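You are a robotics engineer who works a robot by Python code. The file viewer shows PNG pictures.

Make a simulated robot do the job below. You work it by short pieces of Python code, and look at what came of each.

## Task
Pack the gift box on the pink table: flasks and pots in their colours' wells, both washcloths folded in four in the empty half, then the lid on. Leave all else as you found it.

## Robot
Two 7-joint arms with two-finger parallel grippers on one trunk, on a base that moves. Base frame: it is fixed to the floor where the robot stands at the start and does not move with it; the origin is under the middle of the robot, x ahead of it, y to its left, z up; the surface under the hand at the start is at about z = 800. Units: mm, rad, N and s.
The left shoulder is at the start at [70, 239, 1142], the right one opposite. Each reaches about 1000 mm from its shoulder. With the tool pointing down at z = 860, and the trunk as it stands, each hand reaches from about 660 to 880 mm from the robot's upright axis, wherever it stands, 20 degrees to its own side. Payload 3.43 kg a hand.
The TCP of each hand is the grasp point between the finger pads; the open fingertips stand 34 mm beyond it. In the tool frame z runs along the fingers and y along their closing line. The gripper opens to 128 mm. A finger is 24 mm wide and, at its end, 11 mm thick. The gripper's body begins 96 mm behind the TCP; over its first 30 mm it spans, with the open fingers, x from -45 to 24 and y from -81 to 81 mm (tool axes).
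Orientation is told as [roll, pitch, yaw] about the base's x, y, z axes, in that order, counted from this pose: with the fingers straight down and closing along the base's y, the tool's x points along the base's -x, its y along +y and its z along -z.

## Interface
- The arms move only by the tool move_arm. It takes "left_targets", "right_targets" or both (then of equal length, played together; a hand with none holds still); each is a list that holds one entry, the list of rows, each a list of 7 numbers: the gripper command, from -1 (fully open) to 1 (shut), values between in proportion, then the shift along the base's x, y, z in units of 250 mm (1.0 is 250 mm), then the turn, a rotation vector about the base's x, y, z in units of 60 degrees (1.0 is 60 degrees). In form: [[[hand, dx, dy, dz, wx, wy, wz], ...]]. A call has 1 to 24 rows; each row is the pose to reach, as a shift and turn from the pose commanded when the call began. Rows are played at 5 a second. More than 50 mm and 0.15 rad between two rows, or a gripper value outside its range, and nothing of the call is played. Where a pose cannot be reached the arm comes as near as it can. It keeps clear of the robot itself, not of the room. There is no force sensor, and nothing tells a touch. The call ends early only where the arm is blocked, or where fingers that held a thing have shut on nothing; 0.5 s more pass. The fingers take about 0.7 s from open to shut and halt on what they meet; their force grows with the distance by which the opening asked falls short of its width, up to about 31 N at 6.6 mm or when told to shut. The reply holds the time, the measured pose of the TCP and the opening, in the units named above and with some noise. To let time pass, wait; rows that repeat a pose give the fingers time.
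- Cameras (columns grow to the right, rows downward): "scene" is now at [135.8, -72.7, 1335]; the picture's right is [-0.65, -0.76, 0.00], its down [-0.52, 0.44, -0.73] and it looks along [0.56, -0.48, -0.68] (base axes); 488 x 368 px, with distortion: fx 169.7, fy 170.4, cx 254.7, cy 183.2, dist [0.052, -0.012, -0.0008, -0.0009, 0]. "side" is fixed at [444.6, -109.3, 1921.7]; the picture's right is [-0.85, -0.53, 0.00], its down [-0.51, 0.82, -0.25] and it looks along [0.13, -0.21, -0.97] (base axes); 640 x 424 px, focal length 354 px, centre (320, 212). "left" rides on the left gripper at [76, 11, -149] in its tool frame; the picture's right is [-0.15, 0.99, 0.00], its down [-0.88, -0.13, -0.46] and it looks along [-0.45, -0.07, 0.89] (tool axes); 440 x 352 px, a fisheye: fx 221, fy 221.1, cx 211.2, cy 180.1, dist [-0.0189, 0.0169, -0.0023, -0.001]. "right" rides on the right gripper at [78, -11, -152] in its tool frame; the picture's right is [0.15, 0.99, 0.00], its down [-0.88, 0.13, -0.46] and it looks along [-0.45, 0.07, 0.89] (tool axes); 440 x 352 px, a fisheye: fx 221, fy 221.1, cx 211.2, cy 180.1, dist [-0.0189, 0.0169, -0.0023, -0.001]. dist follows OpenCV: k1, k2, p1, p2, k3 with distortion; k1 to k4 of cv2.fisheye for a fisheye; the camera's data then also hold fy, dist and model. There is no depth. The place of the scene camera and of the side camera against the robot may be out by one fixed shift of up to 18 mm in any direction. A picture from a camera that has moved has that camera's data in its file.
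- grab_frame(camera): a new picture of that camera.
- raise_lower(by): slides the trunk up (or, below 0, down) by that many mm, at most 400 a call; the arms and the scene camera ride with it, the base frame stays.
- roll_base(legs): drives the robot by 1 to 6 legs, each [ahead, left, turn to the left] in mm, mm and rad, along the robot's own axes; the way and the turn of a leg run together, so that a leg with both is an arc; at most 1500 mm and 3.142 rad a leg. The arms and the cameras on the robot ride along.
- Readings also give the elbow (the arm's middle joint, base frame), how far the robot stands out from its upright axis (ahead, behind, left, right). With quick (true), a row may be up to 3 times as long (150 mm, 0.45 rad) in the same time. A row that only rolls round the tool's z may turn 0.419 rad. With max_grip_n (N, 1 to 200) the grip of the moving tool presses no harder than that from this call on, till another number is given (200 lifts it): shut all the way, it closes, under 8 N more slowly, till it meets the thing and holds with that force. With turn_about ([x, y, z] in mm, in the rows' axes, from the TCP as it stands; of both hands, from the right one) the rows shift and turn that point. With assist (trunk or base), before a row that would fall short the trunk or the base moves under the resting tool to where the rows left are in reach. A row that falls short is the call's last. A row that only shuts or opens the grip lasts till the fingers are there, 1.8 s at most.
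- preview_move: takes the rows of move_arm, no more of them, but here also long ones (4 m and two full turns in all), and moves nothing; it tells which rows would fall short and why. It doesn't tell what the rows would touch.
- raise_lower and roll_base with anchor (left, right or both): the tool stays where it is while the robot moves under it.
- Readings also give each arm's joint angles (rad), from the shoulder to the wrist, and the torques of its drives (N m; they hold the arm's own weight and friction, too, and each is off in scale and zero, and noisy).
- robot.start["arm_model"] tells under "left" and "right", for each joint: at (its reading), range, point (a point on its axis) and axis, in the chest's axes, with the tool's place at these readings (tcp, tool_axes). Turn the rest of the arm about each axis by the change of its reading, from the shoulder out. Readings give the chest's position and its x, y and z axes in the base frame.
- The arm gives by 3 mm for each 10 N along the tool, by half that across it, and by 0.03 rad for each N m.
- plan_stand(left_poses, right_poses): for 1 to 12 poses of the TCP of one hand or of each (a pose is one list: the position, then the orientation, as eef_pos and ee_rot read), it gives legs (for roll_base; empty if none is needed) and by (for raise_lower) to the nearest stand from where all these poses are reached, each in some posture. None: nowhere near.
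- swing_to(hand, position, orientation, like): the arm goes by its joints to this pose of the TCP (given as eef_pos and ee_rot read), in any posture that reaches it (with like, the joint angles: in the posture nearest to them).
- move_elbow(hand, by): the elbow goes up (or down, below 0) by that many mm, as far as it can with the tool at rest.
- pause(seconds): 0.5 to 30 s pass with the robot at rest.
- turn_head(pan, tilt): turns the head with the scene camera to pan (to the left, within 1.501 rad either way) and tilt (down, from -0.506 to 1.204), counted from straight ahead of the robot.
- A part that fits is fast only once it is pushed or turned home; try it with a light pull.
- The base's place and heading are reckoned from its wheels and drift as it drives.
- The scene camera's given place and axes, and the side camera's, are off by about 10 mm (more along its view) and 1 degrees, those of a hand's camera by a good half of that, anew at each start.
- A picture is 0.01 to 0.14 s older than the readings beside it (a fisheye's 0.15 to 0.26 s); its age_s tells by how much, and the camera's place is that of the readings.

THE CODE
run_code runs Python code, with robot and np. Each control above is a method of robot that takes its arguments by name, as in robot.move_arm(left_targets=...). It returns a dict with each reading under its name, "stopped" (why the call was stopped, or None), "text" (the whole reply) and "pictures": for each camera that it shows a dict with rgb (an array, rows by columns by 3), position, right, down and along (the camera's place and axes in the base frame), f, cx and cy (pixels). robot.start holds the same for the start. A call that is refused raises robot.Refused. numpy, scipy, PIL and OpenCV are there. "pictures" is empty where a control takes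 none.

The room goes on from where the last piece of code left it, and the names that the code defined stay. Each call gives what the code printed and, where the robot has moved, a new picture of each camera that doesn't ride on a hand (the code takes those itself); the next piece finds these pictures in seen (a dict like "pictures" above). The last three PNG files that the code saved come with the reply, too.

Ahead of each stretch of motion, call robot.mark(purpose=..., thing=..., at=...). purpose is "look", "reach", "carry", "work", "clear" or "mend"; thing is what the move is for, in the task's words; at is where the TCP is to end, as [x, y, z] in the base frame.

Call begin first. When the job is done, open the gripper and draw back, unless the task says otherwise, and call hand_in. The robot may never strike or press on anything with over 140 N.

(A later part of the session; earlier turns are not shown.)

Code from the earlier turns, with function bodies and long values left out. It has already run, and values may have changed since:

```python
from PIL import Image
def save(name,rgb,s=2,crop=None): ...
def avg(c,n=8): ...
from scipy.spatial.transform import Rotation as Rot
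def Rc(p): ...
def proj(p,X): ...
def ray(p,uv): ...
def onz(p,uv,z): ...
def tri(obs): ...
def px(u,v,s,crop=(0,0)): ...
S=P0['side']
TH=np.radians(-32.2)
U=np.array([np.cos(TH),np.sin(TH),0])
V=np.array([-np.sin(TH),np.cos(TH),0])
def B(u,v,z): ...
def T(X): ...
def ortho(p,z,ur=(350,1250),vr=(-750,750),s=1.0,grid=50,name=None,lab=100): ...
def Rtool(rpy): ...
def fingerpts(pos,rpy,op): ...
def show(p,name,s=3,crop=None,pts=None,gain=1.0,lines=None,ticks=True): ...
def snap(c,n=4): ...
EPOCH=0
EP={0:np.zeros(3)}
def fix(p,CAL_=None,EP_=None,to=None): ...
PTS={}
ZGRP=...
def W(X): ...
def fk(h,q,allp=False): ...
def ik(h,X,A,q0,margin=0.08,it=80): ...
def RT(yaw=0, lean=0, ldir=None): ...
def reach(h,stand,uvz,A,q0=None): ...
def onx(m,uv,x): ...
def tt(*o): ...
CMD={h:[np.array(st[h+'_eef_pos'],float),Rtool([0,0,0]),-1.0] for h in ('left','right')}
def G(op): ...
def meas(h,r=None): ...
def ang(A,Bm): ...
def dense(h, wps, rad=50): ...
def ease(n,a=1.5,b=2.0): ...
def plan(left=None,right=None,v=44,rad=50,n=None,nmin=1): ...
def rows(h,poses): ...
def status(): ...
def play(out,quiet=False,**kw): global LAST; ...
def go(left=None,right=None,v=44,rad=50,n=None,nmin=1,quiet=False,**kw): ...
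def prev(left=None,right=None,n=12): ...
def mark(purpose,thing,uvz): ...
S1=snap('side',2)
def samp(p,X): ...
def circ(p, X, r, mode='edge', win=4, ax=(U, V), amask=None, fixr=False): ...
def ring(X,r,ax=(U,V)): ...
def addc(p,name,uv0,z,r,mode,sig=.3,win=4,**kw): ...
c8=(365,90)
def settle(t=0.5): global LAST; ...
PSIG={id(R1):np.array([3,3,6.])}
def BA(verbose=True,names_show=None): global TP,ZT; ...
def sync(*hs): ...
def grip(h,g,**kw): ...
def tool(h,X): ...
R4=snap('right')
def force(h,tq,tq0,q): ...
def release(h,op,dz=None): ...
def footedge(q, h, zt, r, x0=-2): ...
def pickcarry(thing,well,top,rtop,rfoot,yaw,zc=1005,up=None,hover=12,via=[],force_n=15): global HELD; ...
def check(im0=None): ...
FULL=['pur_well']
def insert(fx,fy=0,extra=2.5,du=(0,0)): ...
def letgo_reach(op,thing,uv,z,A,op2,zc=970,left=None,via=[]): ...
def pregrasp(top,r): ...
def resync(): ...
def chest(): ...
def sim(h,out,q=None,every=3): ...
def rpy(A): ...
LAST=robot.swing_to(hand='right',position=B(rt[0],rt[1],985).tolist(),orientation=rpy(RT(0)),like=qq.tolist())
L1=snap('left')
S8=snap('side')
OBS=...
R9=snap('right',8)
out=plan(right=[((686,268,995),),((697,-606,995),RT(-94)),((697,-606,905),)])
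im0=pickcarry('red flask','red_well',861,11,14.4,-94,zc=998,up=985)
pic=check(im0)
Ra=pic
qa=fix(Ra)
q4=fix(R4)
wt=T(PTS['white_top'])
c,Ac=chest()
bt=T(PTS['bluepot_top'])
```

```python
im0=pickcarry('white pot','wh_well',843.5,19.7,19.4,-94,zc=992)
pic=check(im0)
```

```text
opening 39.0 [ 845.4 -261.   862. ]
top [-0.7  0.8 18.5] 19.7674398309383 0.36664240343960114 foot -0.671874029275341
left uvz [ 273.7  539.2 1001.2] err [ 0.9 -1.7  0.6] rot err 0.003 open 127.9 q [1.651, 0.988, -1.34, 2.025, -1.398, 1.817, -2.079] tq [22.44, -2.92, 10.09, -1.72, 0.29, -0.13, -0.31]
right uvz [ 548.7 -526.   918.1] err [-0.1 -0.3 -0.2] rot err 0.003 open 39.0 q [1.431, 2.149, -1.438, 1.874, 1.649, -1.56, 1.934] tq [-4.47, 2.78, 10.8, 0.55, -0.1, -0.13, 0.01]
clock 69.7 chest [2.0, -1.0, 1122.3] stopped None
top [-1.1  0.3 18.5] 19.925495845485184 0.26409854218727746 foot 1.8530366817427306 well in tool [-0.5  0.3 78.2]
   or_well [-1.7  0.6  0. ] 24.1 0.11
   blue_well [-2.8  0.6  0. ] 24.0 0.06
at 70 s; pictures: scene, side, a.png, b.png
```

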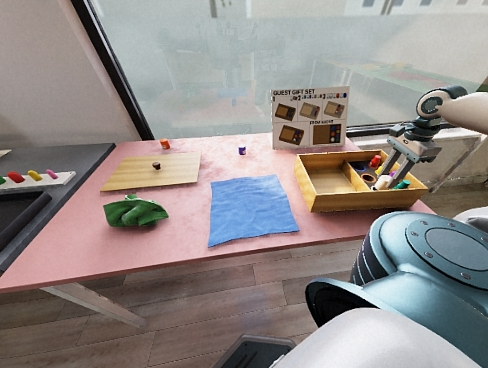

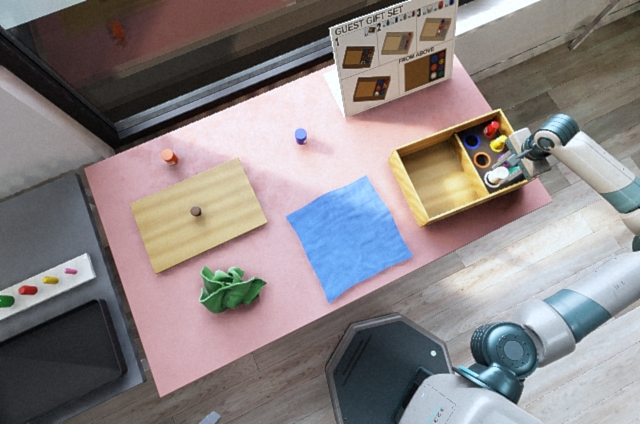

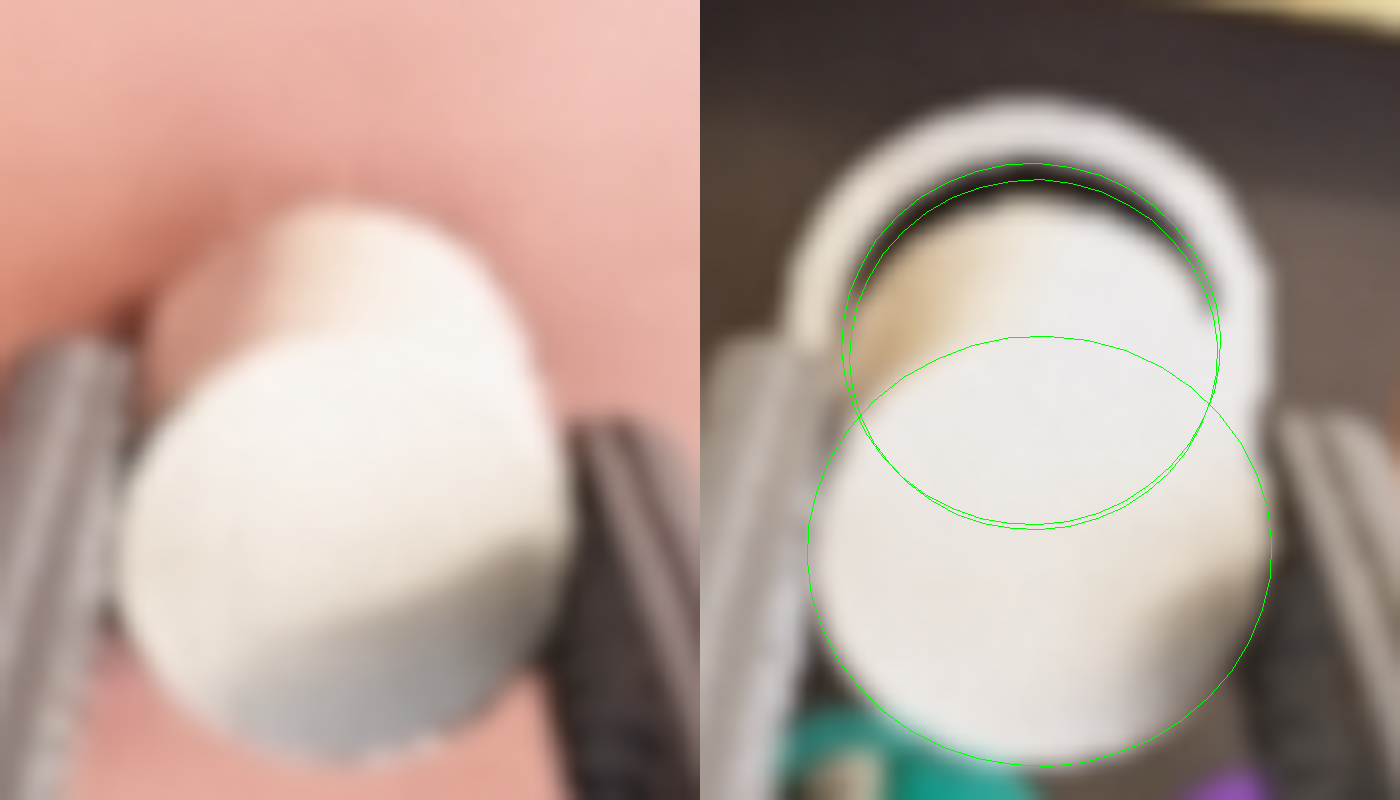

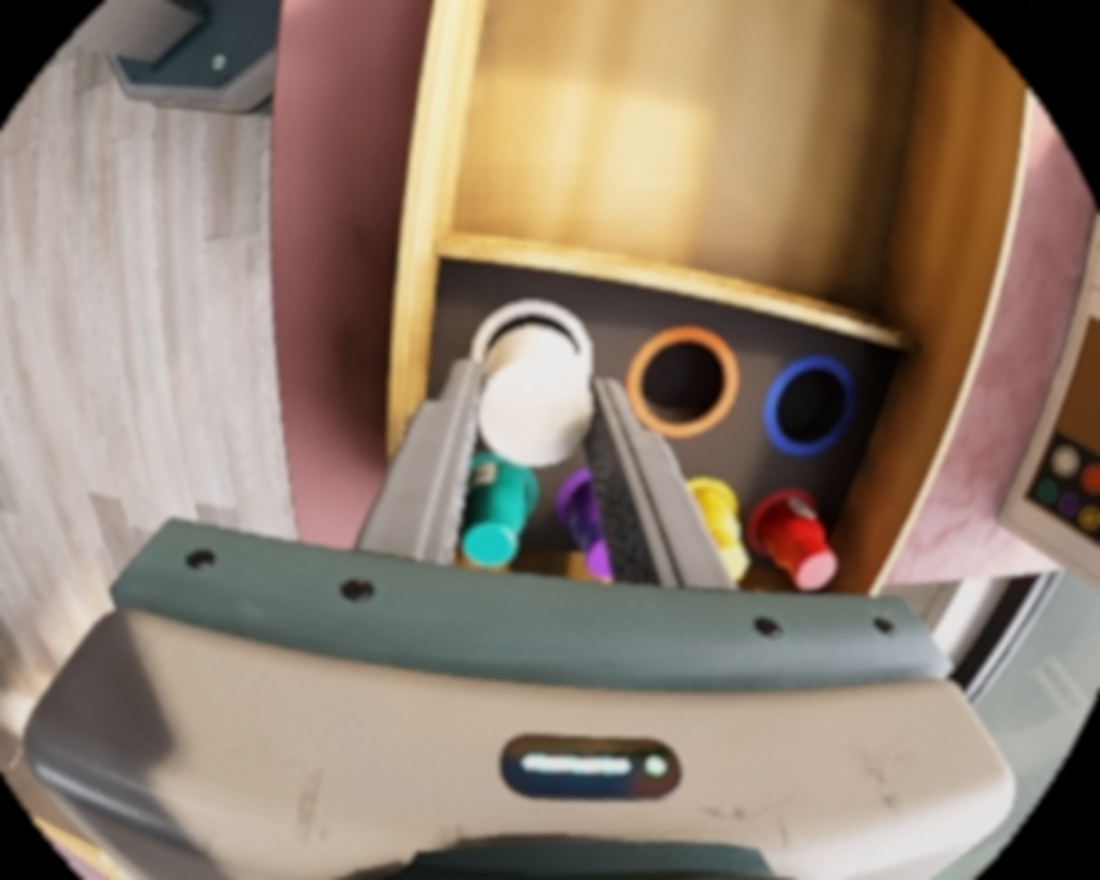

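```python
z=insert(-0.7,0.5,du=(-.6,.3))
assert z<821.5
LEAN=11
out=plan(right=[((549,-526,965),),((960,-35,965),RT(-25,LEAN)),((960,-35,862),)]); q=sim('right',out,every=4)
bt=T(PTS['bluepot_top']); A=RT(-25,LEAN); tcp=T(B(bt[0],bt[1],836)-A@np.array([0,0,26.])); print(tcp)
letgo_reach(48,'blue pot',tcp,tcp[2],A,64,zc=962)
q=fix(snap('right')); X,r,e=circ(q,np.r_[PTS['bluepot_top'][:2],843.5],19.7,'edge',4); print(T(X),tool('right',X),r,e); show(q,'b.png',3,lines=[ring(X,r)])
```

```text
shift [-0.8  0.5  0. ]
foot z 819.3 err [-0.1  0.3  2.5] F [-0.  -1.5  6. ]
0 [ 548.1 -525.6  897.8] [1.43, 2.14, -1.5, 1.87, 1.63, -1.5, 1.94] 0.2 0.0 elbow [ 217.  -591.9 1155. ]
4 [ 628.2 -431.4  965. ] [1.37, 1.89, -1.23, 1.86, 1.64, -1.69, 1.95] 0.0 0.0 elbow [ 321.2 -570.6 1155.6]
8 [ 738.4 -299.7  965. ] [1.37, 1.49, -1.15, 1.7, 1.49, -1.79, 1.84] 0.0 0.0 elbow [ 464.7 -490.  1124.8]
12 [ 848.6 -168.   965. ] [1.45, 1.09, -1.17, 1.35, 1.3, -1.82, 1.51] 0.0 0.0 elbow [ 568.5 -356.2 1110.4]
16 [955.1 -40.9 946.5] [1.55, 0.64, -1.25, 0.65, 1.16, -1.64, 0.97] 0.0 0.0 elbow [ 613.7 -168.4 1127.9]
19 [960. -35. 862.] [1.44, 0.61, -1.25, 0.6, 1.16, -1.51, 0.96] 0.1 0.0 elbow [ 612.  -157.4 1086.1]
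[956.  -32.8 861.5]
left uvz [ 273.3  540.  1001. ] err [ 0.5 -0.8  0.4] rot err 0.003 open 127.9 q [1.655, 0.991, -1.339, 2.033, -1.395, 1.819, -2.073] tq [21.37, -4.71, 10.14, -0.87, 0.33, -0.08, -0.28]
right uvz [955.8 -32.3 861.5] err [-0.2  0.5 -0. ] rot err 0.002 open 63.2 q [1.442, 0.663, -1.286, 0.719, 1.183, -1.525, 1.03] tq [27.68, 1.27, 7.05, 3.35, -0.12, 0.0, -0.02]
clock 76.2 chest [4.9, -0.2, 1121.7] stopped None
[961.8 -37.1 843.5] [-3.8 -1.8 19.1] 19.582838205965754 0.43744683004553475
at 76 s; pictures: scene, side, b.png
```

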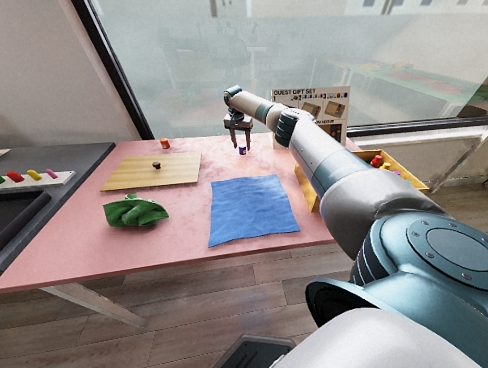

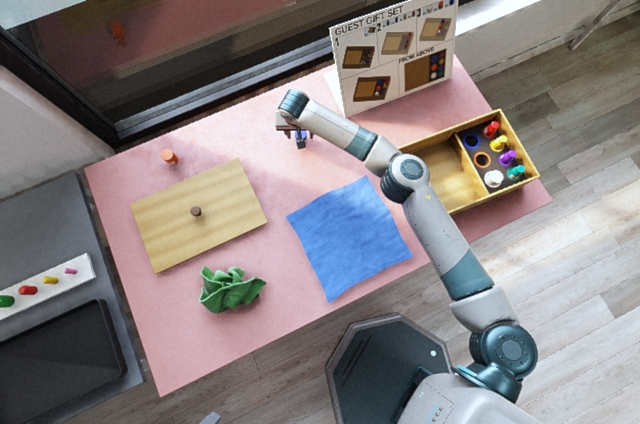

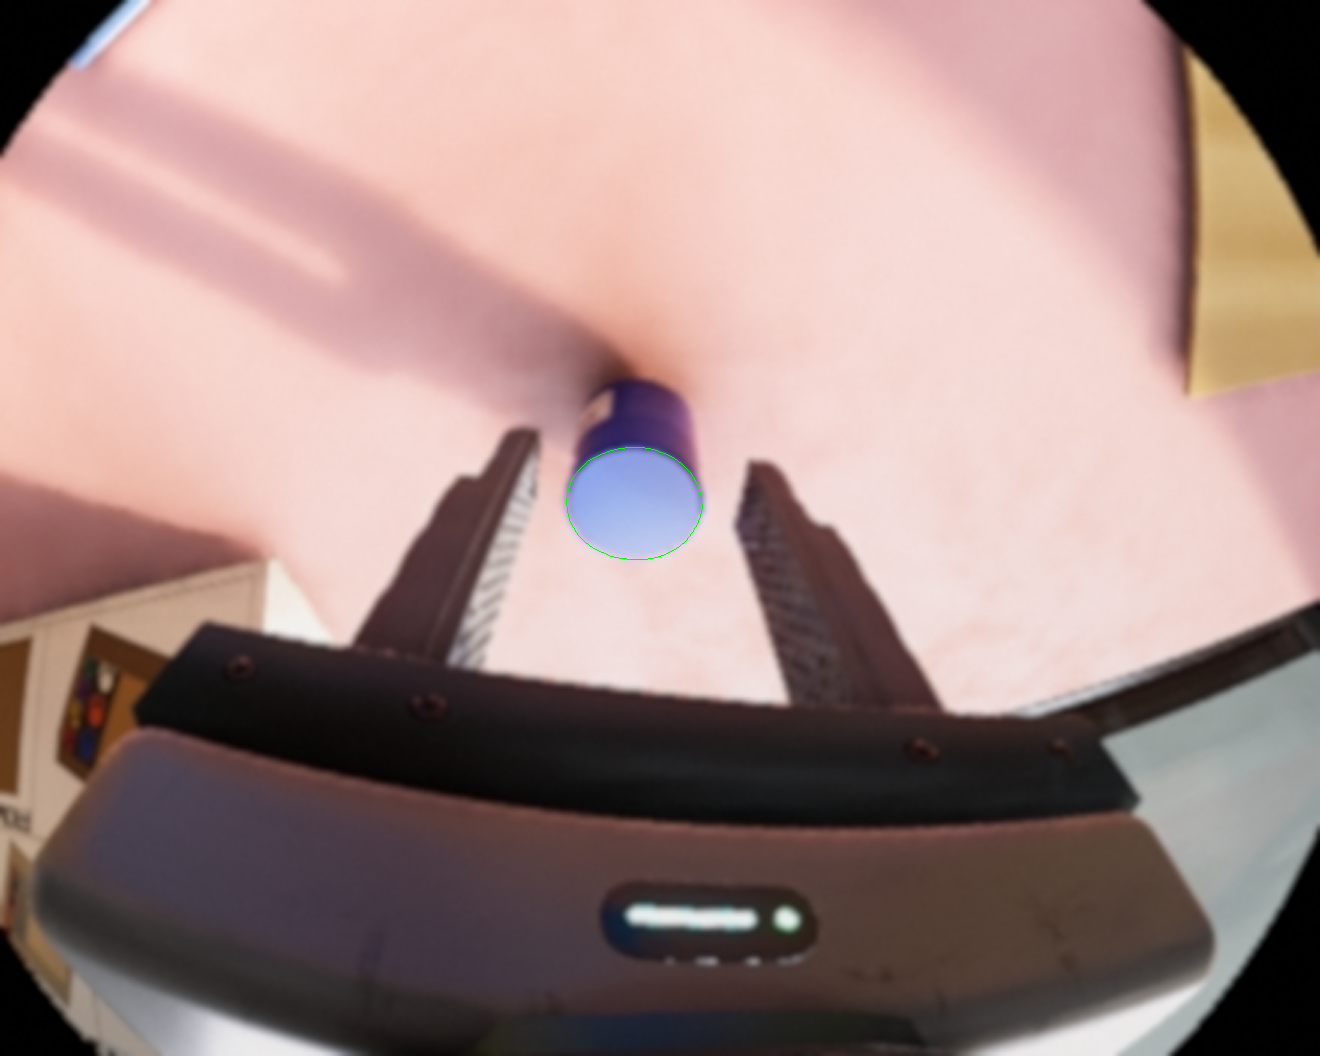

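```python
def hmeas():
    p,A=meas('right'); return p,A@RT(0,LEAN).T@RT(0)
def htool(X):
    p,A=hmeas(); return A.T@(np.asarray(X)-p)
def footedge(q,h,zt,r,x0=-2):
    p,A=hmeas(); xs=np.arange(x0-3.5,x0+3.5,.1); th=np.radians(np.arange(-35,36,7))
    X=p+np.stack([xs[:,None]+r*np.cos(th),0*xs[:,None]+r*np.sin(th),np.full((len(xs),len(th)),zt)],-1)@A.T
    g=np.linalg.norm(np.gradient(samp(q,X),axis=0),axis=-1).mean(1); w=np.clip(g/g.max()-.6,0,1); return (w*xs).sum()/w.sum()
def pick(thing,well,top,rtop,rfoot,x0=-1):
    global HELD
    grip('right',1.0,max_grip_n=15,quiet=True); p,A=hmeas(); print('opening',LAST['right_opening'],T(p))
    q=fix(snap('right')); X,r,e=circ(q,np.r_[p[:2],top]+A@np.array([x0,0,0]),rtop,'edge',3); tt_=htool(X); zf=p[2]-795.3
    print('top',tt_,r,e,'foot',footedge(q,'right',zf,rfoot,tt_[0]))
    HELD=dict(top=tt_,zf=zf,rtop=rtop,rfoot=rfoot,well=well,thing=thing); return show(q,None,10,(180,110,250,190))
def carry(yaw,zc,first,hover=12):
    H=HELD; zf=H['zf']; w=T(W(PTS[H['well']])-RT(yaw)@np.array([H['top'][0],0,0])); sync('right')
    mark('carry',H['thing'],(w[0],w[1],819.3+zf))
    go(right=first+[((w[0],w[1],zc),RT(yaw,LEAN)),((w[0],w[1],839.6+zf+hover+6),),((w[0],w[1],839.6+zf+hover),)],rad=45)
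def check(im0=None):
    H=HELD; pic=snap('right'); q=fix(pic); p,A=hmeas()
    X,r,e=circ(q,p+A@H['top'],H['rtop'],'edge',2.5); fx=footedge(q,'right',H['zf'],H['rfoot'],H['top'][0])
    print('top',htool(X),r,e,'foot',fx,'well in tool',htool(W(PTS[H['well']])))
    n=H['well']; f0=np.degrees(np.arctan2(A[:,0]@V,A[:,0]@U))
    Y,r_,e_=circ(q,W(PTS[n]),24.4,'ring',4,amask=lambda t:np.cos(np.radians(t-f0))>0.15,fixr=True); print('own ring',T(Y-W(PTS[n])),e_)
    for n,rr in [('wh_well',24.4),('or_well',24.4),('blue_well',24.4)]:
        if n!=H['well'] and n not in FULL:
            Y,r_,e_=circ(q,W(PTS[n]),rr,'ring',5); print('  ',n,T(Y-W(PTS[n])),'%.1f %.2f'%(r_,e_))
    im=show(q,None,10,(180,110,250,190),lines=[ring(p+A@np.array([H['top'][0],0,H['zf']]),H['rfoot']),ring(X,r),ring(W(PTS[H['well']]),H['rfoot']+1.6)])
    Image.fromarray(np.hstack([im0,im]) if im0 is not None else im).save('a.png'); show(q,'b.png',2.5)
    return pic
def insert(fx,fy=0,extra=2.5,du=(0,0)):
    H=HELD; p,A=hmeas(); tq0=LAST['right_joint torques']
    d=W(PTS[H['well']])+B(du[0],du[1],0)-(p+A@np.array([fx,fy,H['zf']])); d[2]=0; sync('right'); t=T(p+d); print('shift',T(d))
    go(right=[((t[0],t[1],t[2]-5),),((t[0],t[1],819.3+H['zf']-extra),)],v=11,rad=4,quiet=True)
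    p,A=meas('right'); print('foot z',p[2]-H['zf'],'err',T(p-CMD['right'][0]),'F',force('right',LAST['right_joint torques'],tq0,LAST['right_joint angles']))
    return p[2]-H['zf']
im0=pick('blue pot','blue_well',843.5,19.7,19.4,-7)
t=T(CMD['right'][0]); carry(-94,992,[((t[0]-10,t[1]-5,975),)])
pic=check(im0)
```

```text
opening 39.4 [955.3 -33.3 861.8]
top [-7.4 -0.4 18.3] 19.387175355964274 0.20207506627266214 foot -7.278824802130358
left uvz [ 273.9  539.3 1001.1] err [ 1.1 -1.6  0.5] rot err 0.003 open 127.9 q [1.653, 0.99, -1.34, 2.026, -1.396, 1.819, -2.079] tq [22.07, -4.22, 10.51, -1.26, 0.29, -0.08, -0.34]
right uvz [ 694.3 -527.8  917.3] err [ 0.9  0.4 -0.8] rot err 0.003 open 39.4 q [1.365, 1.785, -1.346, 1.531, 1.436, -1.667, 1.944] tq [3.01, 5.36, 11.44, 0.89, -0.33, -0.34, 0.0]
clock 83.2 chest [2.8, -1.3, 1121.3] stopped None
top [-7.8  0.2 18.3] 19.99568824374963 0.6243308951351887 foot -7.36385206652805 well in tool [-8.  -0.7 77.4]
own ring [ 0.1 -0.4  0. ] 0.11474792547090354
   or_well [ 0.1 -0.5  0. ] 24.5 0.07
at 83 s; pictures: scene, side, a.png, b.png
```

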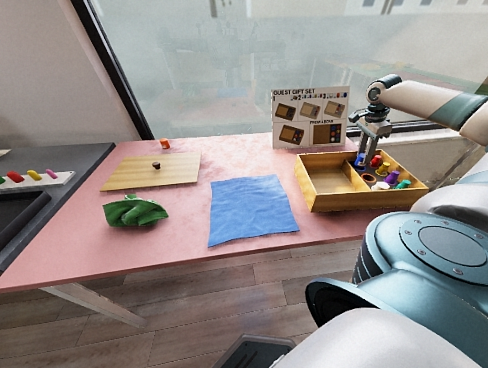

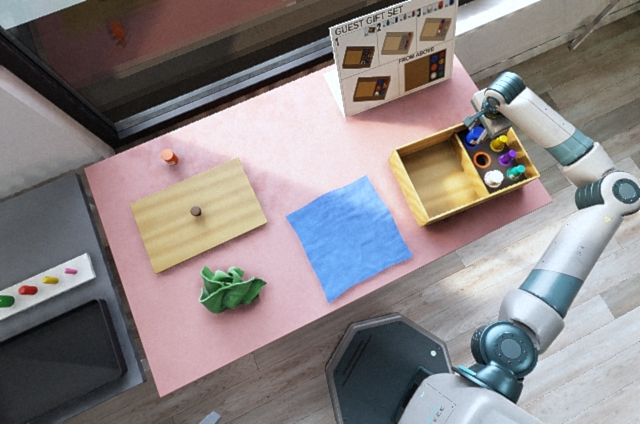

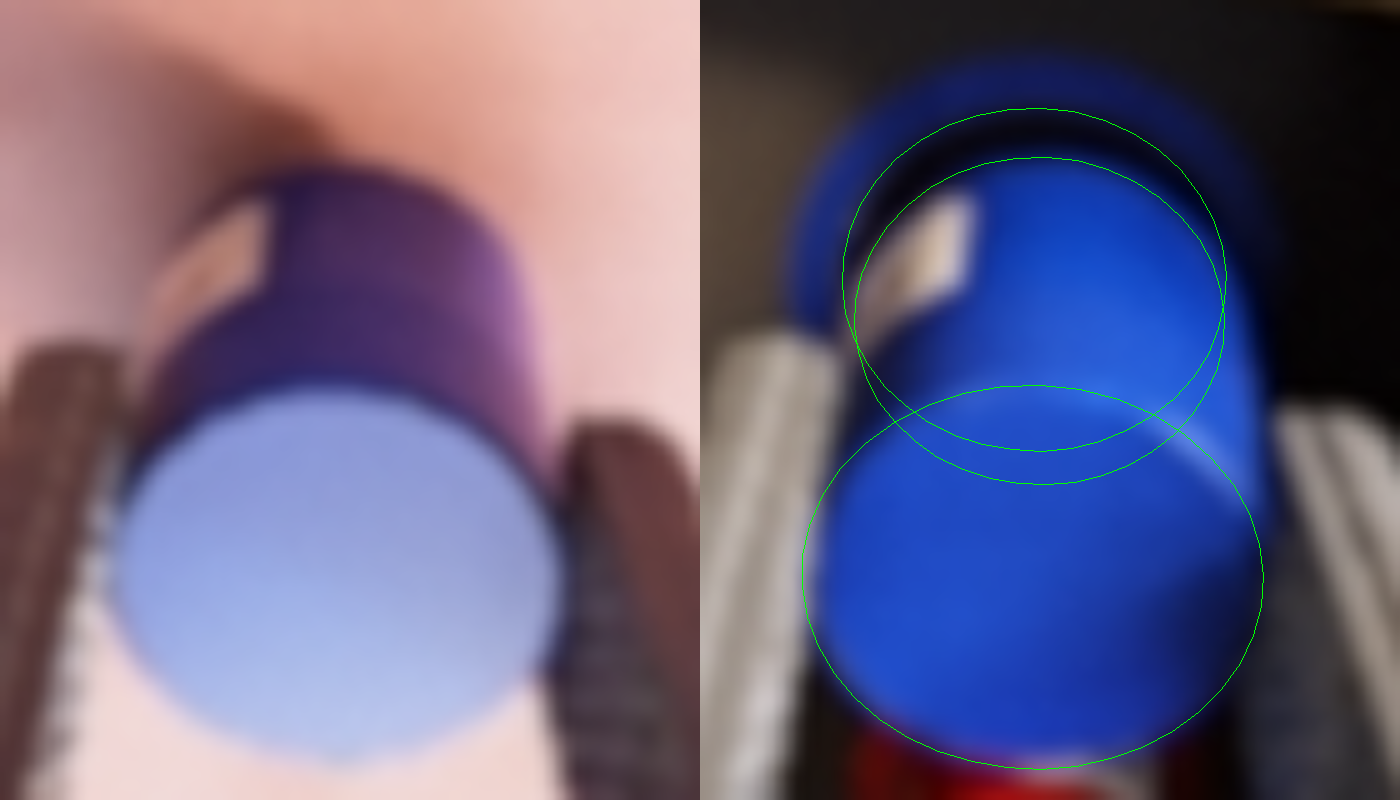

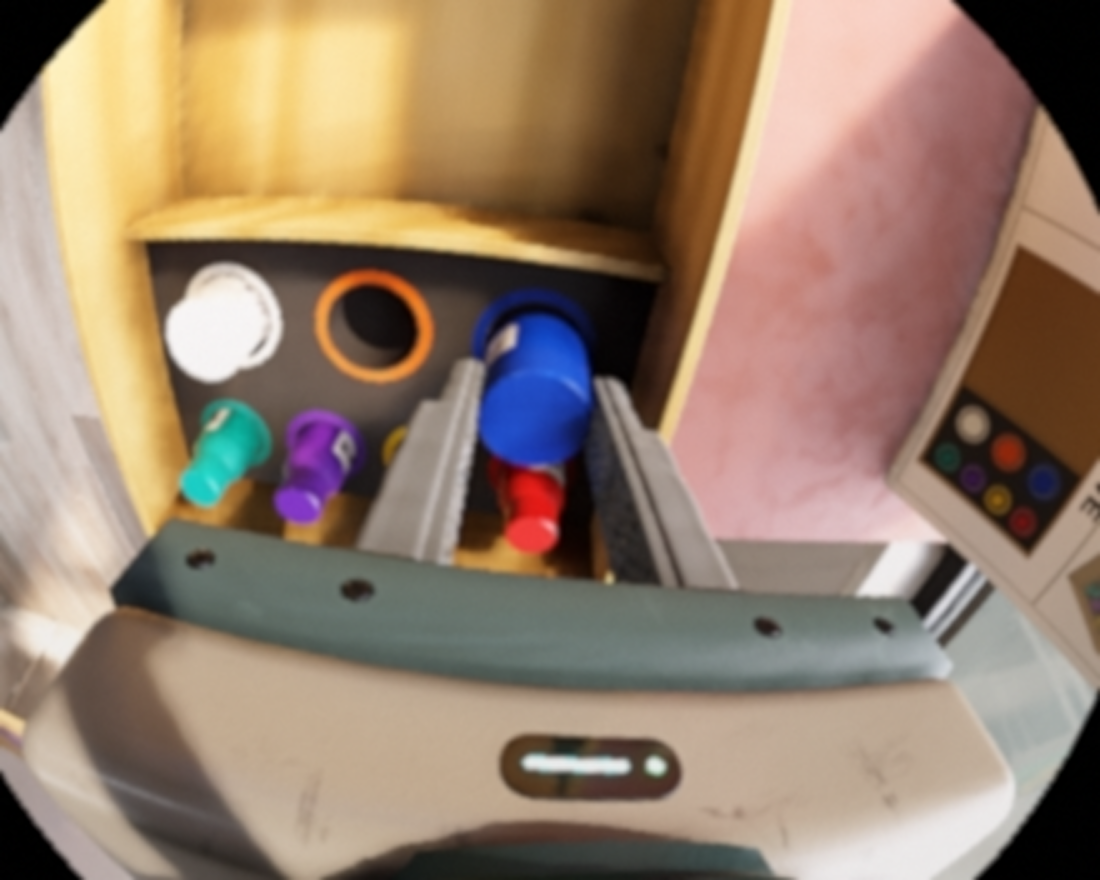

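```python
z=insert(-7.3,-0.2,du=(.1,-.4))
print('leg foot',T(onz(fix(L1),px(540,325,2.5),0)),T(onz(fix(L1),px(568,365,2.5),0)),T(onz(fix(L1),px(78,168,2.5),0)))
S9=snap('side'); X,r,e=circ(fix(S9),onz(fix(S9),px(418,386,2.5),843.5),19.7,'edge',4); print('orange',T(X),r); PTS['or_top']=X.copy(); OBS.append((S9,proj(fix(S9),X),'or_top',.3))
ot=T(X)
for z in (862,985):
    q,e,er=reach('right',(215,190,50,1122),(ot[0],ot[1],z),RT(0),LAST['right_joint angles']); print(np.round(q,2).tolist(),e)
qr=[1.2,0.8,-1.2,1.8,1.2,-1.6,0.0]; ql=[1.2,0.8,-1.4,1.8,-1.8,1.5,0]
tests=[('left',(445,105,830),RT(-90)),('left',(735,105,835),RT(-90)),('left',(590,105,990),RT(-90)),('right',(455,-170,830),RT(90)),('right',(745,-170,835),RT(90)),('right',(600,-170,990),RT(90)),
('left',(632,-290,840),RT(0)),('left',(632,-290,980),RT(0)),('left',(566,262,835),RT(0)),('left',(600,150,1230),RT(0)),('right',(600,50,835),RT(0)),('right',(660,110,835),RT(0)),('right',(621,-531,990),RT(-94)),('right',(621,-531,885),RT(-94)),('right',(632,-370,1100),RT(0))]
for stand in [(70,-90,0,1280),(50,-130,0,1280),(60,-60,-10,1280)]:
    print(stand)
    for h,x,A in tests:
        q,e,er=reach(h,stand,x,A,ql if h=='left' else qr); print('  ',h,x,round(e,1),round(er,2),np.round(q,2).tolist())
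```

```text
shift [-0.4 -1.1  0. ]
foot z 819.3 err [-0.5 -0.2  2.5] F [ 1.2 -2.3  5.9]
leg foot [441.  632.3   0. ] [498.6 725.6   0. ] [ 451.3 -651.7    0. ]
orange [1080.6  390.2  843.5] 19.949155880650963
[1.42, 0.85, -1.34, 0.97, 1.42, -1.62, 0.98] 0.17862837358209732
[1.56, 0.81, -1.2, 0.92, 1.34, -1.86, 0.95] 0.27569006366680704
(70, -90, 0, 1280)
   left (445, 105, 830) 0.0 0.0 [0.65, 0.77, -1.19, 2.31, -2.24, 1.75, 2.92]
   left (735, 105, 835) 0.0 0.0 [1.03, 0.49, -1.21, 1.37, -2.05, 1.56, 2.37]
   left (590, 105, 990) 0.2 0.0 [1.16, 0.71, -1.18, 2.05, -1.8, 1.81, 2.82]
   right (455, -170, 830) 0.0 0.0 [0.93, 0.51, -1.52, 2.19, 0.97, -1.67, 0.07]
   right (745, -170, 835) 0.0 0.0 [1.15, 0.29, -1.4, 1.24, 1.18, -1.48, -0.64]
   right (600, -170, 990) 0.0 0.0 [1.25, 0.47, -1.31, 1.94, 1.34, -1.78, -0.16]
   left (632, -290, 840) 0.1 0.0 [1.24, -0.23, -1.69, 1.06, -1.83, 1.39, -1.81]
   left (632, -290, 980) 0.0 0.0 [1.43, -0.19, -1.55, 1.22, -1.72, 1.57, -1.73]
   left (566, 262, 835) 0.1 0.0 [1.17, 1.04, -1.64, 1.95, -1.92, 1.27, -2.18]
   left (600, 150, 1230) 0.0 0.0 [1.72, 0.78, -1.26, 1.91, -1.31, 1.93, -1.94]
   right (600, 50, 835) 0.1 0.0 [0.96, -0.06, -1.3, 1.38, 0.91, -1.71, 1.31]
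   right (660, 110, 835) 0.0 0.0 [1.04, -0.27, -1.28, 0.93, 0.91, -1.58, 1.12]
   right (621, -531, 990) 0.0 0.0 [0.96, 1.09, -0.88, 1.81, 1.34, -1.76, 2.25]
   right (621, -531, 885) 0.0 0.0 [0.79, 1.04, -0.91, 1.73, 1.21, -1.58, 2.2]
   right (632, -370, 1100) 0.1 0.0 [1.32, 0.83, -1.06, 1.91, 1.52, -1.93, 1.03]
(50, -130, 0, 1280)
   left (445, 105, 830) 0.2 0.0 [0.73, 0.88, -1.24, 2.27, -2.18, 1.63, 2.85]
   left (735, 105, 835) 0.0 0.0 [1.05, 0.52, -1.21, 1.29, -2.02, 1.53, 2.27]
   left (590, 105, 990) 0.0 0.0 [1.17, 0.78, -1.18, 1.99, -1.79, 1.77, 2.71]
   right (455, -170, 830) 0.0 0.0 [0.96, 0.41, -1.52, 2.09, 0.99, -1.67, 0.07]
   right (745, -170, 835) 0.1 0.0 [1.17, 0.18, -1.4, 1.08, 1.18, -1.46, -0.68]
   right (600, -170, 990) 0.0 0.0 [1.26, 0.37, -1.32, 1.82, 1.33, -1.77, -0.17]
   left (632, -290, 840) 0.2 0.0 [1.25, -0.14, -1.68, 1.12, -1.83, 1.39, -1.84]
   left (632, -290, 980) 0.0 0.0 [1.43, -0.11, -1.55, 1.27, -1.71, 1.57, -1.77]
   left (566, 262, 835) 0.0 0.0 [1.17, 1.08, -1.62, 1.85, -1.88, 1.25, -2.31]
   left (600, 150, 1230) 0.0 0.0 [1.74, 0.84, -1.29, 1.84, -1.34, 1.93, -2.08]
   right (600, 50, 835) 0.2 0.0 [0.99, -0.17, -1.3, 1.19, 0.9, -1.66, 1.25]
   right (660, 110, 835) 23.6 0.04 [1.14, -0.32, -1.43, 0.78, 1.09, -1.44, 1.13]
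   right (621, -531, 990) 0.0 0.0 [0.98, 0.98, -0.88, 1.79, 1.3, -1.81, 2.31]
   right (621, -531, 885) 0.0 0.0 [0.81, 0.94, -0.9, 1.71, 1.16, -1.64, 2.25]
   right (632, -370, 1100) 0.0 0.0 [1.35, 0.73, -1.1, 1.85, 1.5, -1.92, 1.06]
(60, -60, -10, 1280)
   left (445, 105, 830) 0.0 0.0 [0.36, 0.77, -0.86, 2.38, -2.32, 1.88, 2.92]
   left (735, 105, 835) 0.1 0.0 [0.99, 0.67, -1.19, 1.5, -2.01, 1.54, 2.49]
   left (590, 105, 990) 0.1 0.0 [1.05, 0.85, -1.05, 2.14, -1.8, 1.85, 2.92]
   right (455, -170, 830) 0.0 0.0 [0.98, 0.41, -1.54, 2.08, 1.0, -1.65, -0.1]
   right (745, -170, 835) 0.0 0.0 [1.18, 0.07, -1.43, 0.98, 1.19, -1.45, -0.83]
   right (600, -170, 990) 0.1 0.0 [1.28, 0.31, -1.34, 1.78, 1.33, -1.76, -0.33]
   left (632, -290, 840) 0.0 0.0 [1.25, -0.08, -1.66, 1.13, -1.84, 1.39, -1.72]
   left (632, -290, 980) 0.0 0.0 [1.43, -0.04, -1.54, 1.28, -1.72, 1.57, -1.65]
   left (566, 262, 835) 0.0 0.0 [1.11, 1.22, -1.63, 2.05, -1.96, 1.22, -2.06]
   left (600, 150, 1230) 0.0 0.0 [1.75, 0.94, -1.27, 2.01, -1.27, 1.93, -1.83]
   right (600, 50, 835) 0.1 0.0 [0.97, -0.2, -1.35, 1.25, 0.91, -1.68, 1.17]
   right (660, 110, 835) 35.8 0.05 [1.11, -0.32, -1.46, 0.9, 1.07, -1.49, 1.11]
   right (621, -531, 990) 0.0 0.0 [1.06, 0.82, -0.91, 1.59, 1.23, -1.84, 2.09]
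   right (621, -531, 885) 0.0 0.0 [0.91, 0.78, -0.93, 1.51, 1.12, -1.67, 2.03]
   right (632, -370, 1100) 0.1 0.0 [1.37, 0.62, -1.11, 1.71, 1.45, -1.93, 0.86]
at 85 s; pictures: scene, side
```

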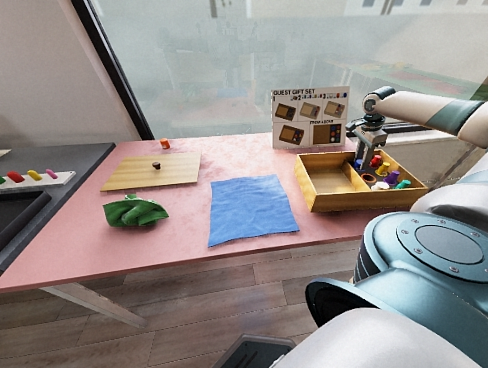

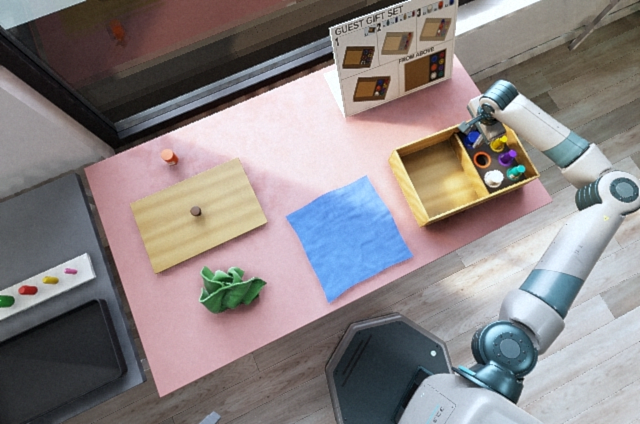

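```python
def basepose():
    x,y,h=LAST['robot x, y, heading']; t=T([x,y,0]); return t[0],t[1],np.degrees(h-TH)
def drive(u,v,hd):
    global LAST,EPOCH
    x,y,h=LAST['robot x, y, heading']; d=(B(u,v,0)-np.array([x,y,0]))[:2]; th=TH+np.radians(hd)-h
    a=-(h+th/2); d=np.array([[np.cos(a),-np.sin(a)],[np.sin(a),np.cos(a)]])@d/np.sinc(th/2/np.pi)
    print('leg',d,th); LAST=robot.roll_base(legs=[[float(d[0]),float(d[1]),float(th)]])
    EP[EPOCH+1]=EP[EPOCH].copy(); EPOCH+=1
    for k in ('left','right'): CMD[k][0],CMD[k][1]=meas(k)
    print('base',np.array(basepose())); status()
FULL.append('blue_well'); LEAN=0
Rz=lambda d:Rot.from_euler('z',d,degrees=True).as_matrix()
u0,v0,h0=basepose(); hov=np.array([u0,v0,0])+Rz(h0-50)@(np.array([ot[0]-15,ot[1]-10,980])-np.array([215,190,0])); print(hov)
mark('clear','blue pot',(694,-528,965))
grip('right',G(48),quiet=True); sync('right'); t=T(CMD['right'][0])
mark('reach','orange pot',(ot[0],ot[1],862))
go(right=[((t[0],t[1]+3,970),),(hov,RT(-48),G(64))],rad=40)
drive(215,190,50)
Rb=snap('right'); Rb['tag']='Rb'
show(fix(Rb),'b.png',3,pts=[W(x) for x in PTS.values()])
```

```text
[869.7 -80.1 980. ]
left uvz [ 273.4  539.8 1001.1] err [ 0.6 -1.   0.5] rot err 0.003 open 127.9 q [1.653, 0.991, -1.339, 2.032, -1.395, 1.817, -2.073] tq [21.09, -4.55, 11.07, -1.4, 0.3, -0.04, -0.3]
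right uvz [869.6 -80.5 979.6] err [-0.1 -0.4 -0.4] rot err 0.005 open 63.2 q [1.545, 0.89, -1.204, 1.091, 1.386, -1.864, 1.566] tq [22.69, 0.29, 9.19, 3.53, 0.05, -0.15, -0.06]
clock 89.8 chest [4.6, -0.4, 1122.1] stopped None
leg [287.    3.4] 0.31166860685499065
base [209.7 187.8  50.6]
left uvz [ 299.8  782.3 1002.7] err [0. 0. 0.] rot err 0.000 open 127.9 q [1.655, 0.993, -1.339, 2.035, -1.395, 1.819, -2.072] tq [21.15, -4.42, 10.34, -0.56, 0.1, -0.19, -0.32]
right uvz [1059.9  379.2  980.8] err [0. 0. 0.] rot err 0.000 open 63.2 q [1.543, 0.894, -1.203, 1.098, 1.388, -1.864, 1.569] tq [22.38, -1.21, 8.74, 3.11, -0.08, -0.07, -0.05]
clock 92.1 chest [280.0, 45.5, 1122.2] stopped None
at 92 s; pictures: scene, side, b.png
```

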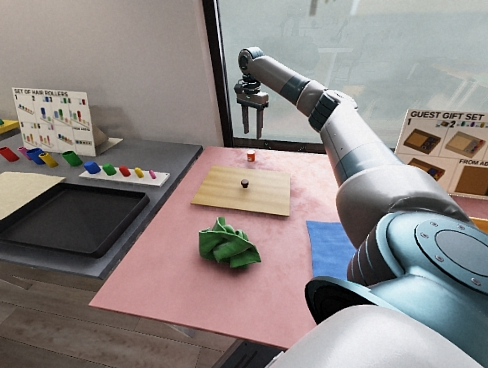

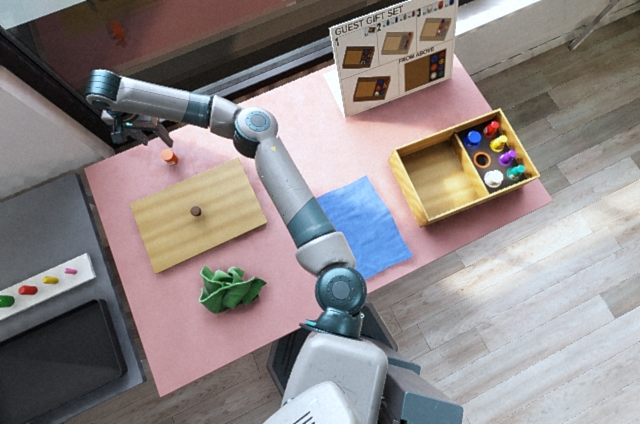

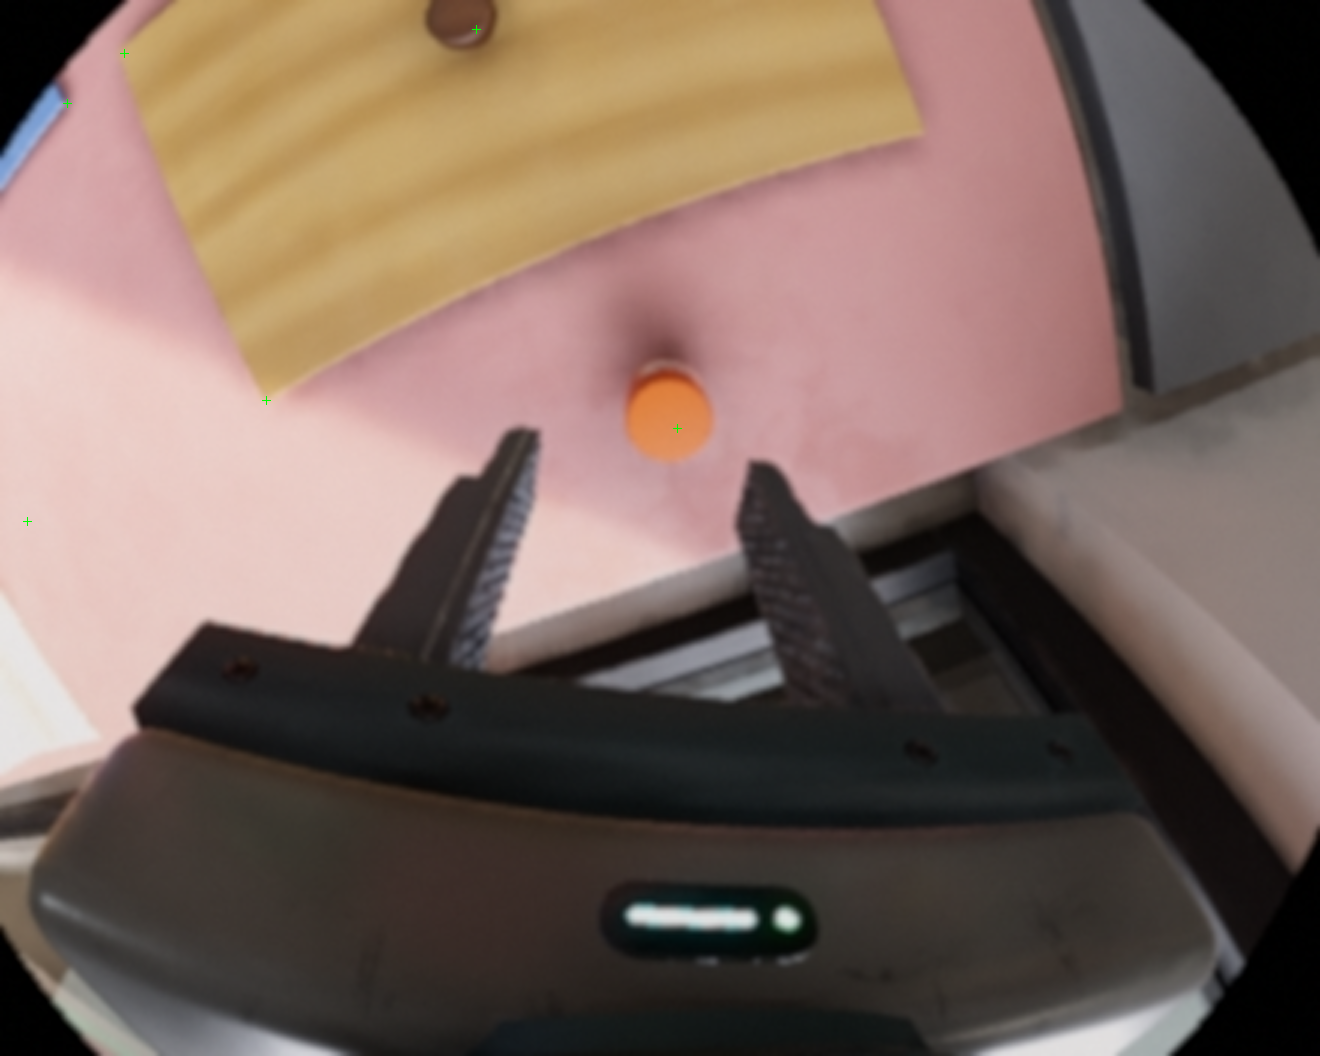

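```python
addc(Rb,'or_top',px(669,417,3),843.5,19.7,'edge',win=3)
OBS+=[(Rb,px(270,397,3),'lid_fr',.5),(Rb,px(120,53,3),'lid_nr',.8),(Rb,px(924,133,3),'lid_fl',.5),(S,px(325,509,2.5),'lid_fl',.4),(Rb,px(1121,411,3),'tab_fl',.6),(S,px(211,422,2.5),'tab_fl',.5),(Rb,px(67,103,3),'blue_fl',.8),(Rb,px(461,12,3),'knob_top',1.0)]
ZGRP['lid'].append('lid_fl'); ZGRP['pots']=['or_top','white_top','bluepot_top']; PSIG[id(Rb)]=1.0
BA(names_show=['or_top','lid_nr','lid_nl','lid_fr','lid_fl','knob_top'])
o2=T(onz(fix(Rb),[o[1] for o in OBS if o[0] is Rb and o[2]=='or_top'][0],843.5)); print(o2)
go(right=[((o2[0],o2[1],915),RT(-30)),((o2[0],o2[1],867),),((o2[0],o2[1],862),)],v=32)
X=pregrasp(843.5,19.7)
```

```text
right or_top [1075.6  388.3  843.5] r 20.1 e 0.19
  res side  box_nl_top [ 1.4 -0.5]
  res right R3 box_fr_top [ 0.2 -1. ]
  res left L1 tab_nl [0.4 0.9]
  res left L1 lid_nr [-1.2 -0.8]
cost 49.685651090280935 ZT 794.4674370769787 2.1719213933657566 TP [  10.5   34.1   23.4 -104.5   28.2   51.3   24.7    6.4 -127.8] EP {0: array([0., 0., 0.]), 1: array([ 5.3,  3.9, -5.8])} [(None, array([-0.2, -0.3,  0.3])), (None, array([-0.7, -0.1,  0.2])), ('R1', array([ 0.7, -0.3, -1.1])), ('R3', array([ 0. ,  0.3, -0.3])), ('R4', array([ 0.6, -0. , -0.1])), ('R8', array([ 0.7,  0.5, -0.5])), ('L1', array([ 0.1,  0.1, -0. ])), ('Rb', array([ 0. ,  0. , -0.2]))]
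scene [ 7.7  7.8  4.2 -7.1 11.  -1.8] [3.  4.1 1.5 5.5 3.3 1.8]
side [-0.8 -2.   5.6  1.7 -0.1  3.6] [3.5 4.6 1.9 3.9 2.7 1.3]
left [ -6.9  -2.7 -13.4 -10.2   0.6  -1.4] [0.3 0.8 1.2 3.4 1.7 1.5]
right [ -2.6   7.5  -0.1 -15.9  -4.8  -2.4] [0.3 0.7 1.1 2.2 1.5 1.1]
or_top [1075.6  388.5  843.2] [2.1 1.4 1.7]
lid_nr [738.8 180.9 806.8] [1.2 1.1 2.2]
lid_nl [734.4 560.  806.8] [1.9 1.6 2.2]
lid_fr [985.1 185.2 806.7] [2.  1.6 2.2]
lid_fl [983.7 564.1 806.8] [2.4 1.8 2.2]
knob_top [860.2 372.4 835.3] [1.8 1.4 3. ]
[1075.6  388.3  843.5]
left uvz [ 300.6  784.5 1001.5] err [ 0.8  2.3 -1.2] rot err 0.002 open 127.9 q [1.653, 0.993, -1.339, 2.032, -1.395, 1.819, -2.073] tq [22.21, -4.4, 10.23, -2.3, 0.15, -0.11, -0.26]
right uvz [1076.4  390.1  861.2] err [ 0.8  1.8 -0.8] rot err 0.004 open 63.2 q [1.36, 0.862, -1.194, 1.019, 1.337, -1.679, 1.524] tq [23.29, 3.86, 9.02, 3.89, -0.03, -0.12, -0.01]
clock 93.8 chest [281.7, 46.7, 1122.1] stopped None
top [ 0.6  1.6 17.7] [1076.8  391.7  843.5] 19.82421284819644 0.35330805205813753
at 94 s; pictures: scene, side, b.png
```

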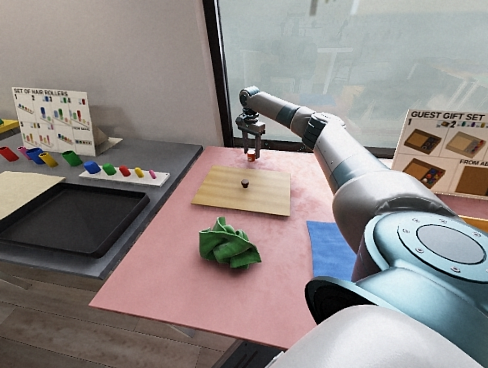

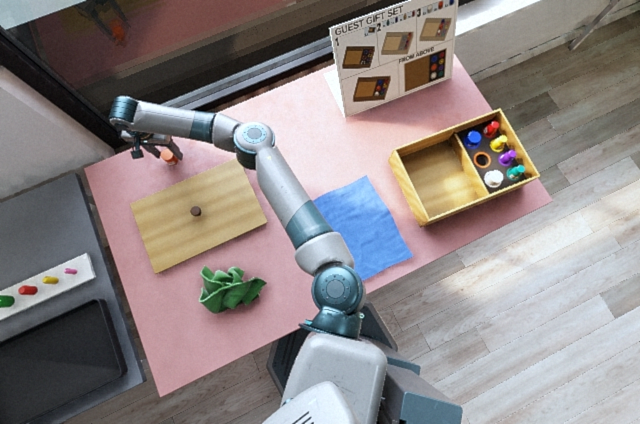

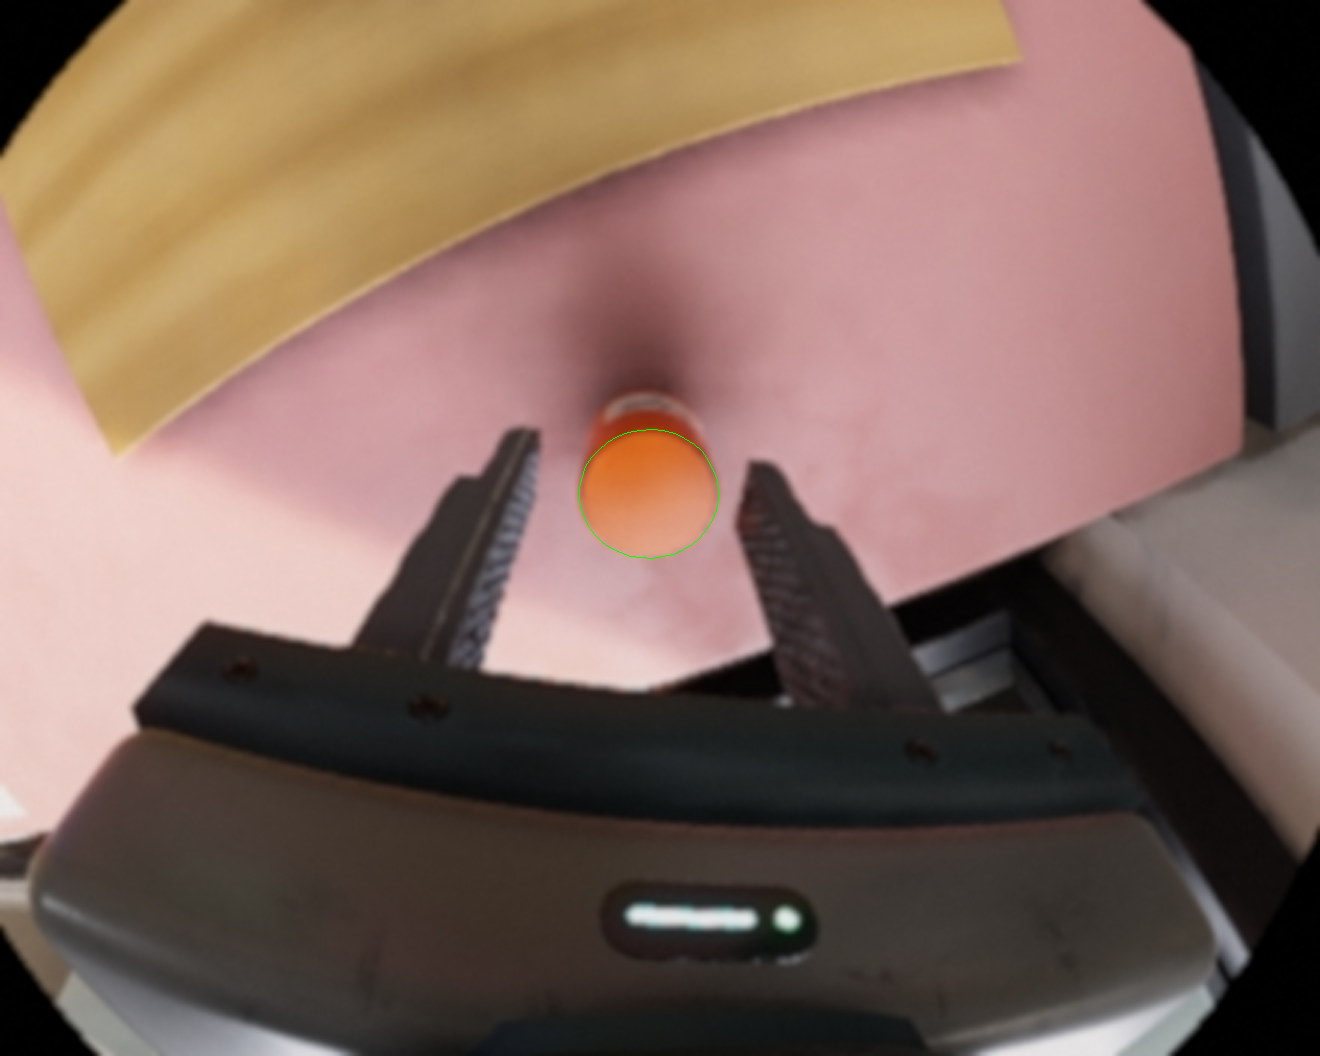

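```python
im0=pick('orange pot','or_well',843.5,19.7,19.4,0)
mark('carry','orange pot',(621,-531,885))
LAST=robot.raise_lower(by=160); resync(); status()
u0,v0,h0=basepose(); hov=np.array([u0,v0,0])+Rz(h0)@(np.array([621,-531,1005])-np.array([65,-100,0])); print(hov)
go(right=[(hov,RT(-94+h0))])
drive(65,-100,0)
Rc_=snap('right'); Rc_['tag']='Rc'
show(fix(Rc_),'b.png',3,pts=[W(x) for x in PTS.values()])
```

```text
opening 39.0 [1076.2  390.4  861.1]
top [ 0.5 -0.3 17.6] 19.4880472556059 0.3172731747548357 foot 0.6605399056293082
left uvz [ 301.5  784.7 1160.9] err [0. 0. 0.] rot err 0.002 open 127.9 q [1.665, 0.991, -1.347, 2.032, -1.388, 1.817, -2.073] tq [22.37, -3.42, 10.16, -0.81, 0.45, 0.01, -0.25]
right uvz [1077.1  391.1 1019.6] err [0. 0. 0.] rot err 0.007 open 39.0 q [1.386, 0.864, -1.244, 1.011, 1.368, -1.665, 1.525] tq [24.53, 4.12, 9.46, 3.38, 0.0, -0.31, 0.0]
clock 98.3 chest [282.7, 46.9, 1279.4] stopped None
[ 895.8  344.1 1005. ]
left uvz [ 301.4  784.7 1161. ] err [-0.1  0.   0.1] rot err 0.002 open 127.9 q [1.66, 0.991, -1.351, 2.032, -1.393, 1.812, -2.075] tq [22.2, -3.3, 10.58, -1.22, 0.25, -0.14, -0.19]
right uvz [ 895.   342.8 1005.8] err [-0.8 -1.3  0.8] rot err 0.004 open 39.0 q [1.211, 1.127, -1.196, 1.847, 1.433, -1.658, 2.321] tq [16.84, 6.86, 11.08, 2.81, -0.09, -0.09, 0.03]
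clock 100.1 chest [282.0, 46.7, 1282.5] stopped None
leg [-262.5 -205.2] -0.8829960191421742
base [  65.  -100.4   -1. ]
left uvz [ 588.7  203.4 1161.2] err [0. 0. 0.] rot err 0.000 open 127.9 q [1.662, 0.991, -1.351, 2.032, -1.393, 1.812, -2.075] tq [21.14, -3.64, 10.31, -1.06, 0.37, -0.08, -0.31]
right uvz [ 614.5 -535.9 1006.4] err [0. 0. 0.] rot err 0.000 open 39.0 q [1.213, 1.127, -1.196, 1.845, 1.433, -1.66, 2.32] tq [17.44, 6.47, 10.97, 2.8, -0.05, -0.22, -0.01]
clock 103.5 chest [5.5, -121.1, 1282.5] stopped None
at 104 s; pictures: scene, side, b.png
```

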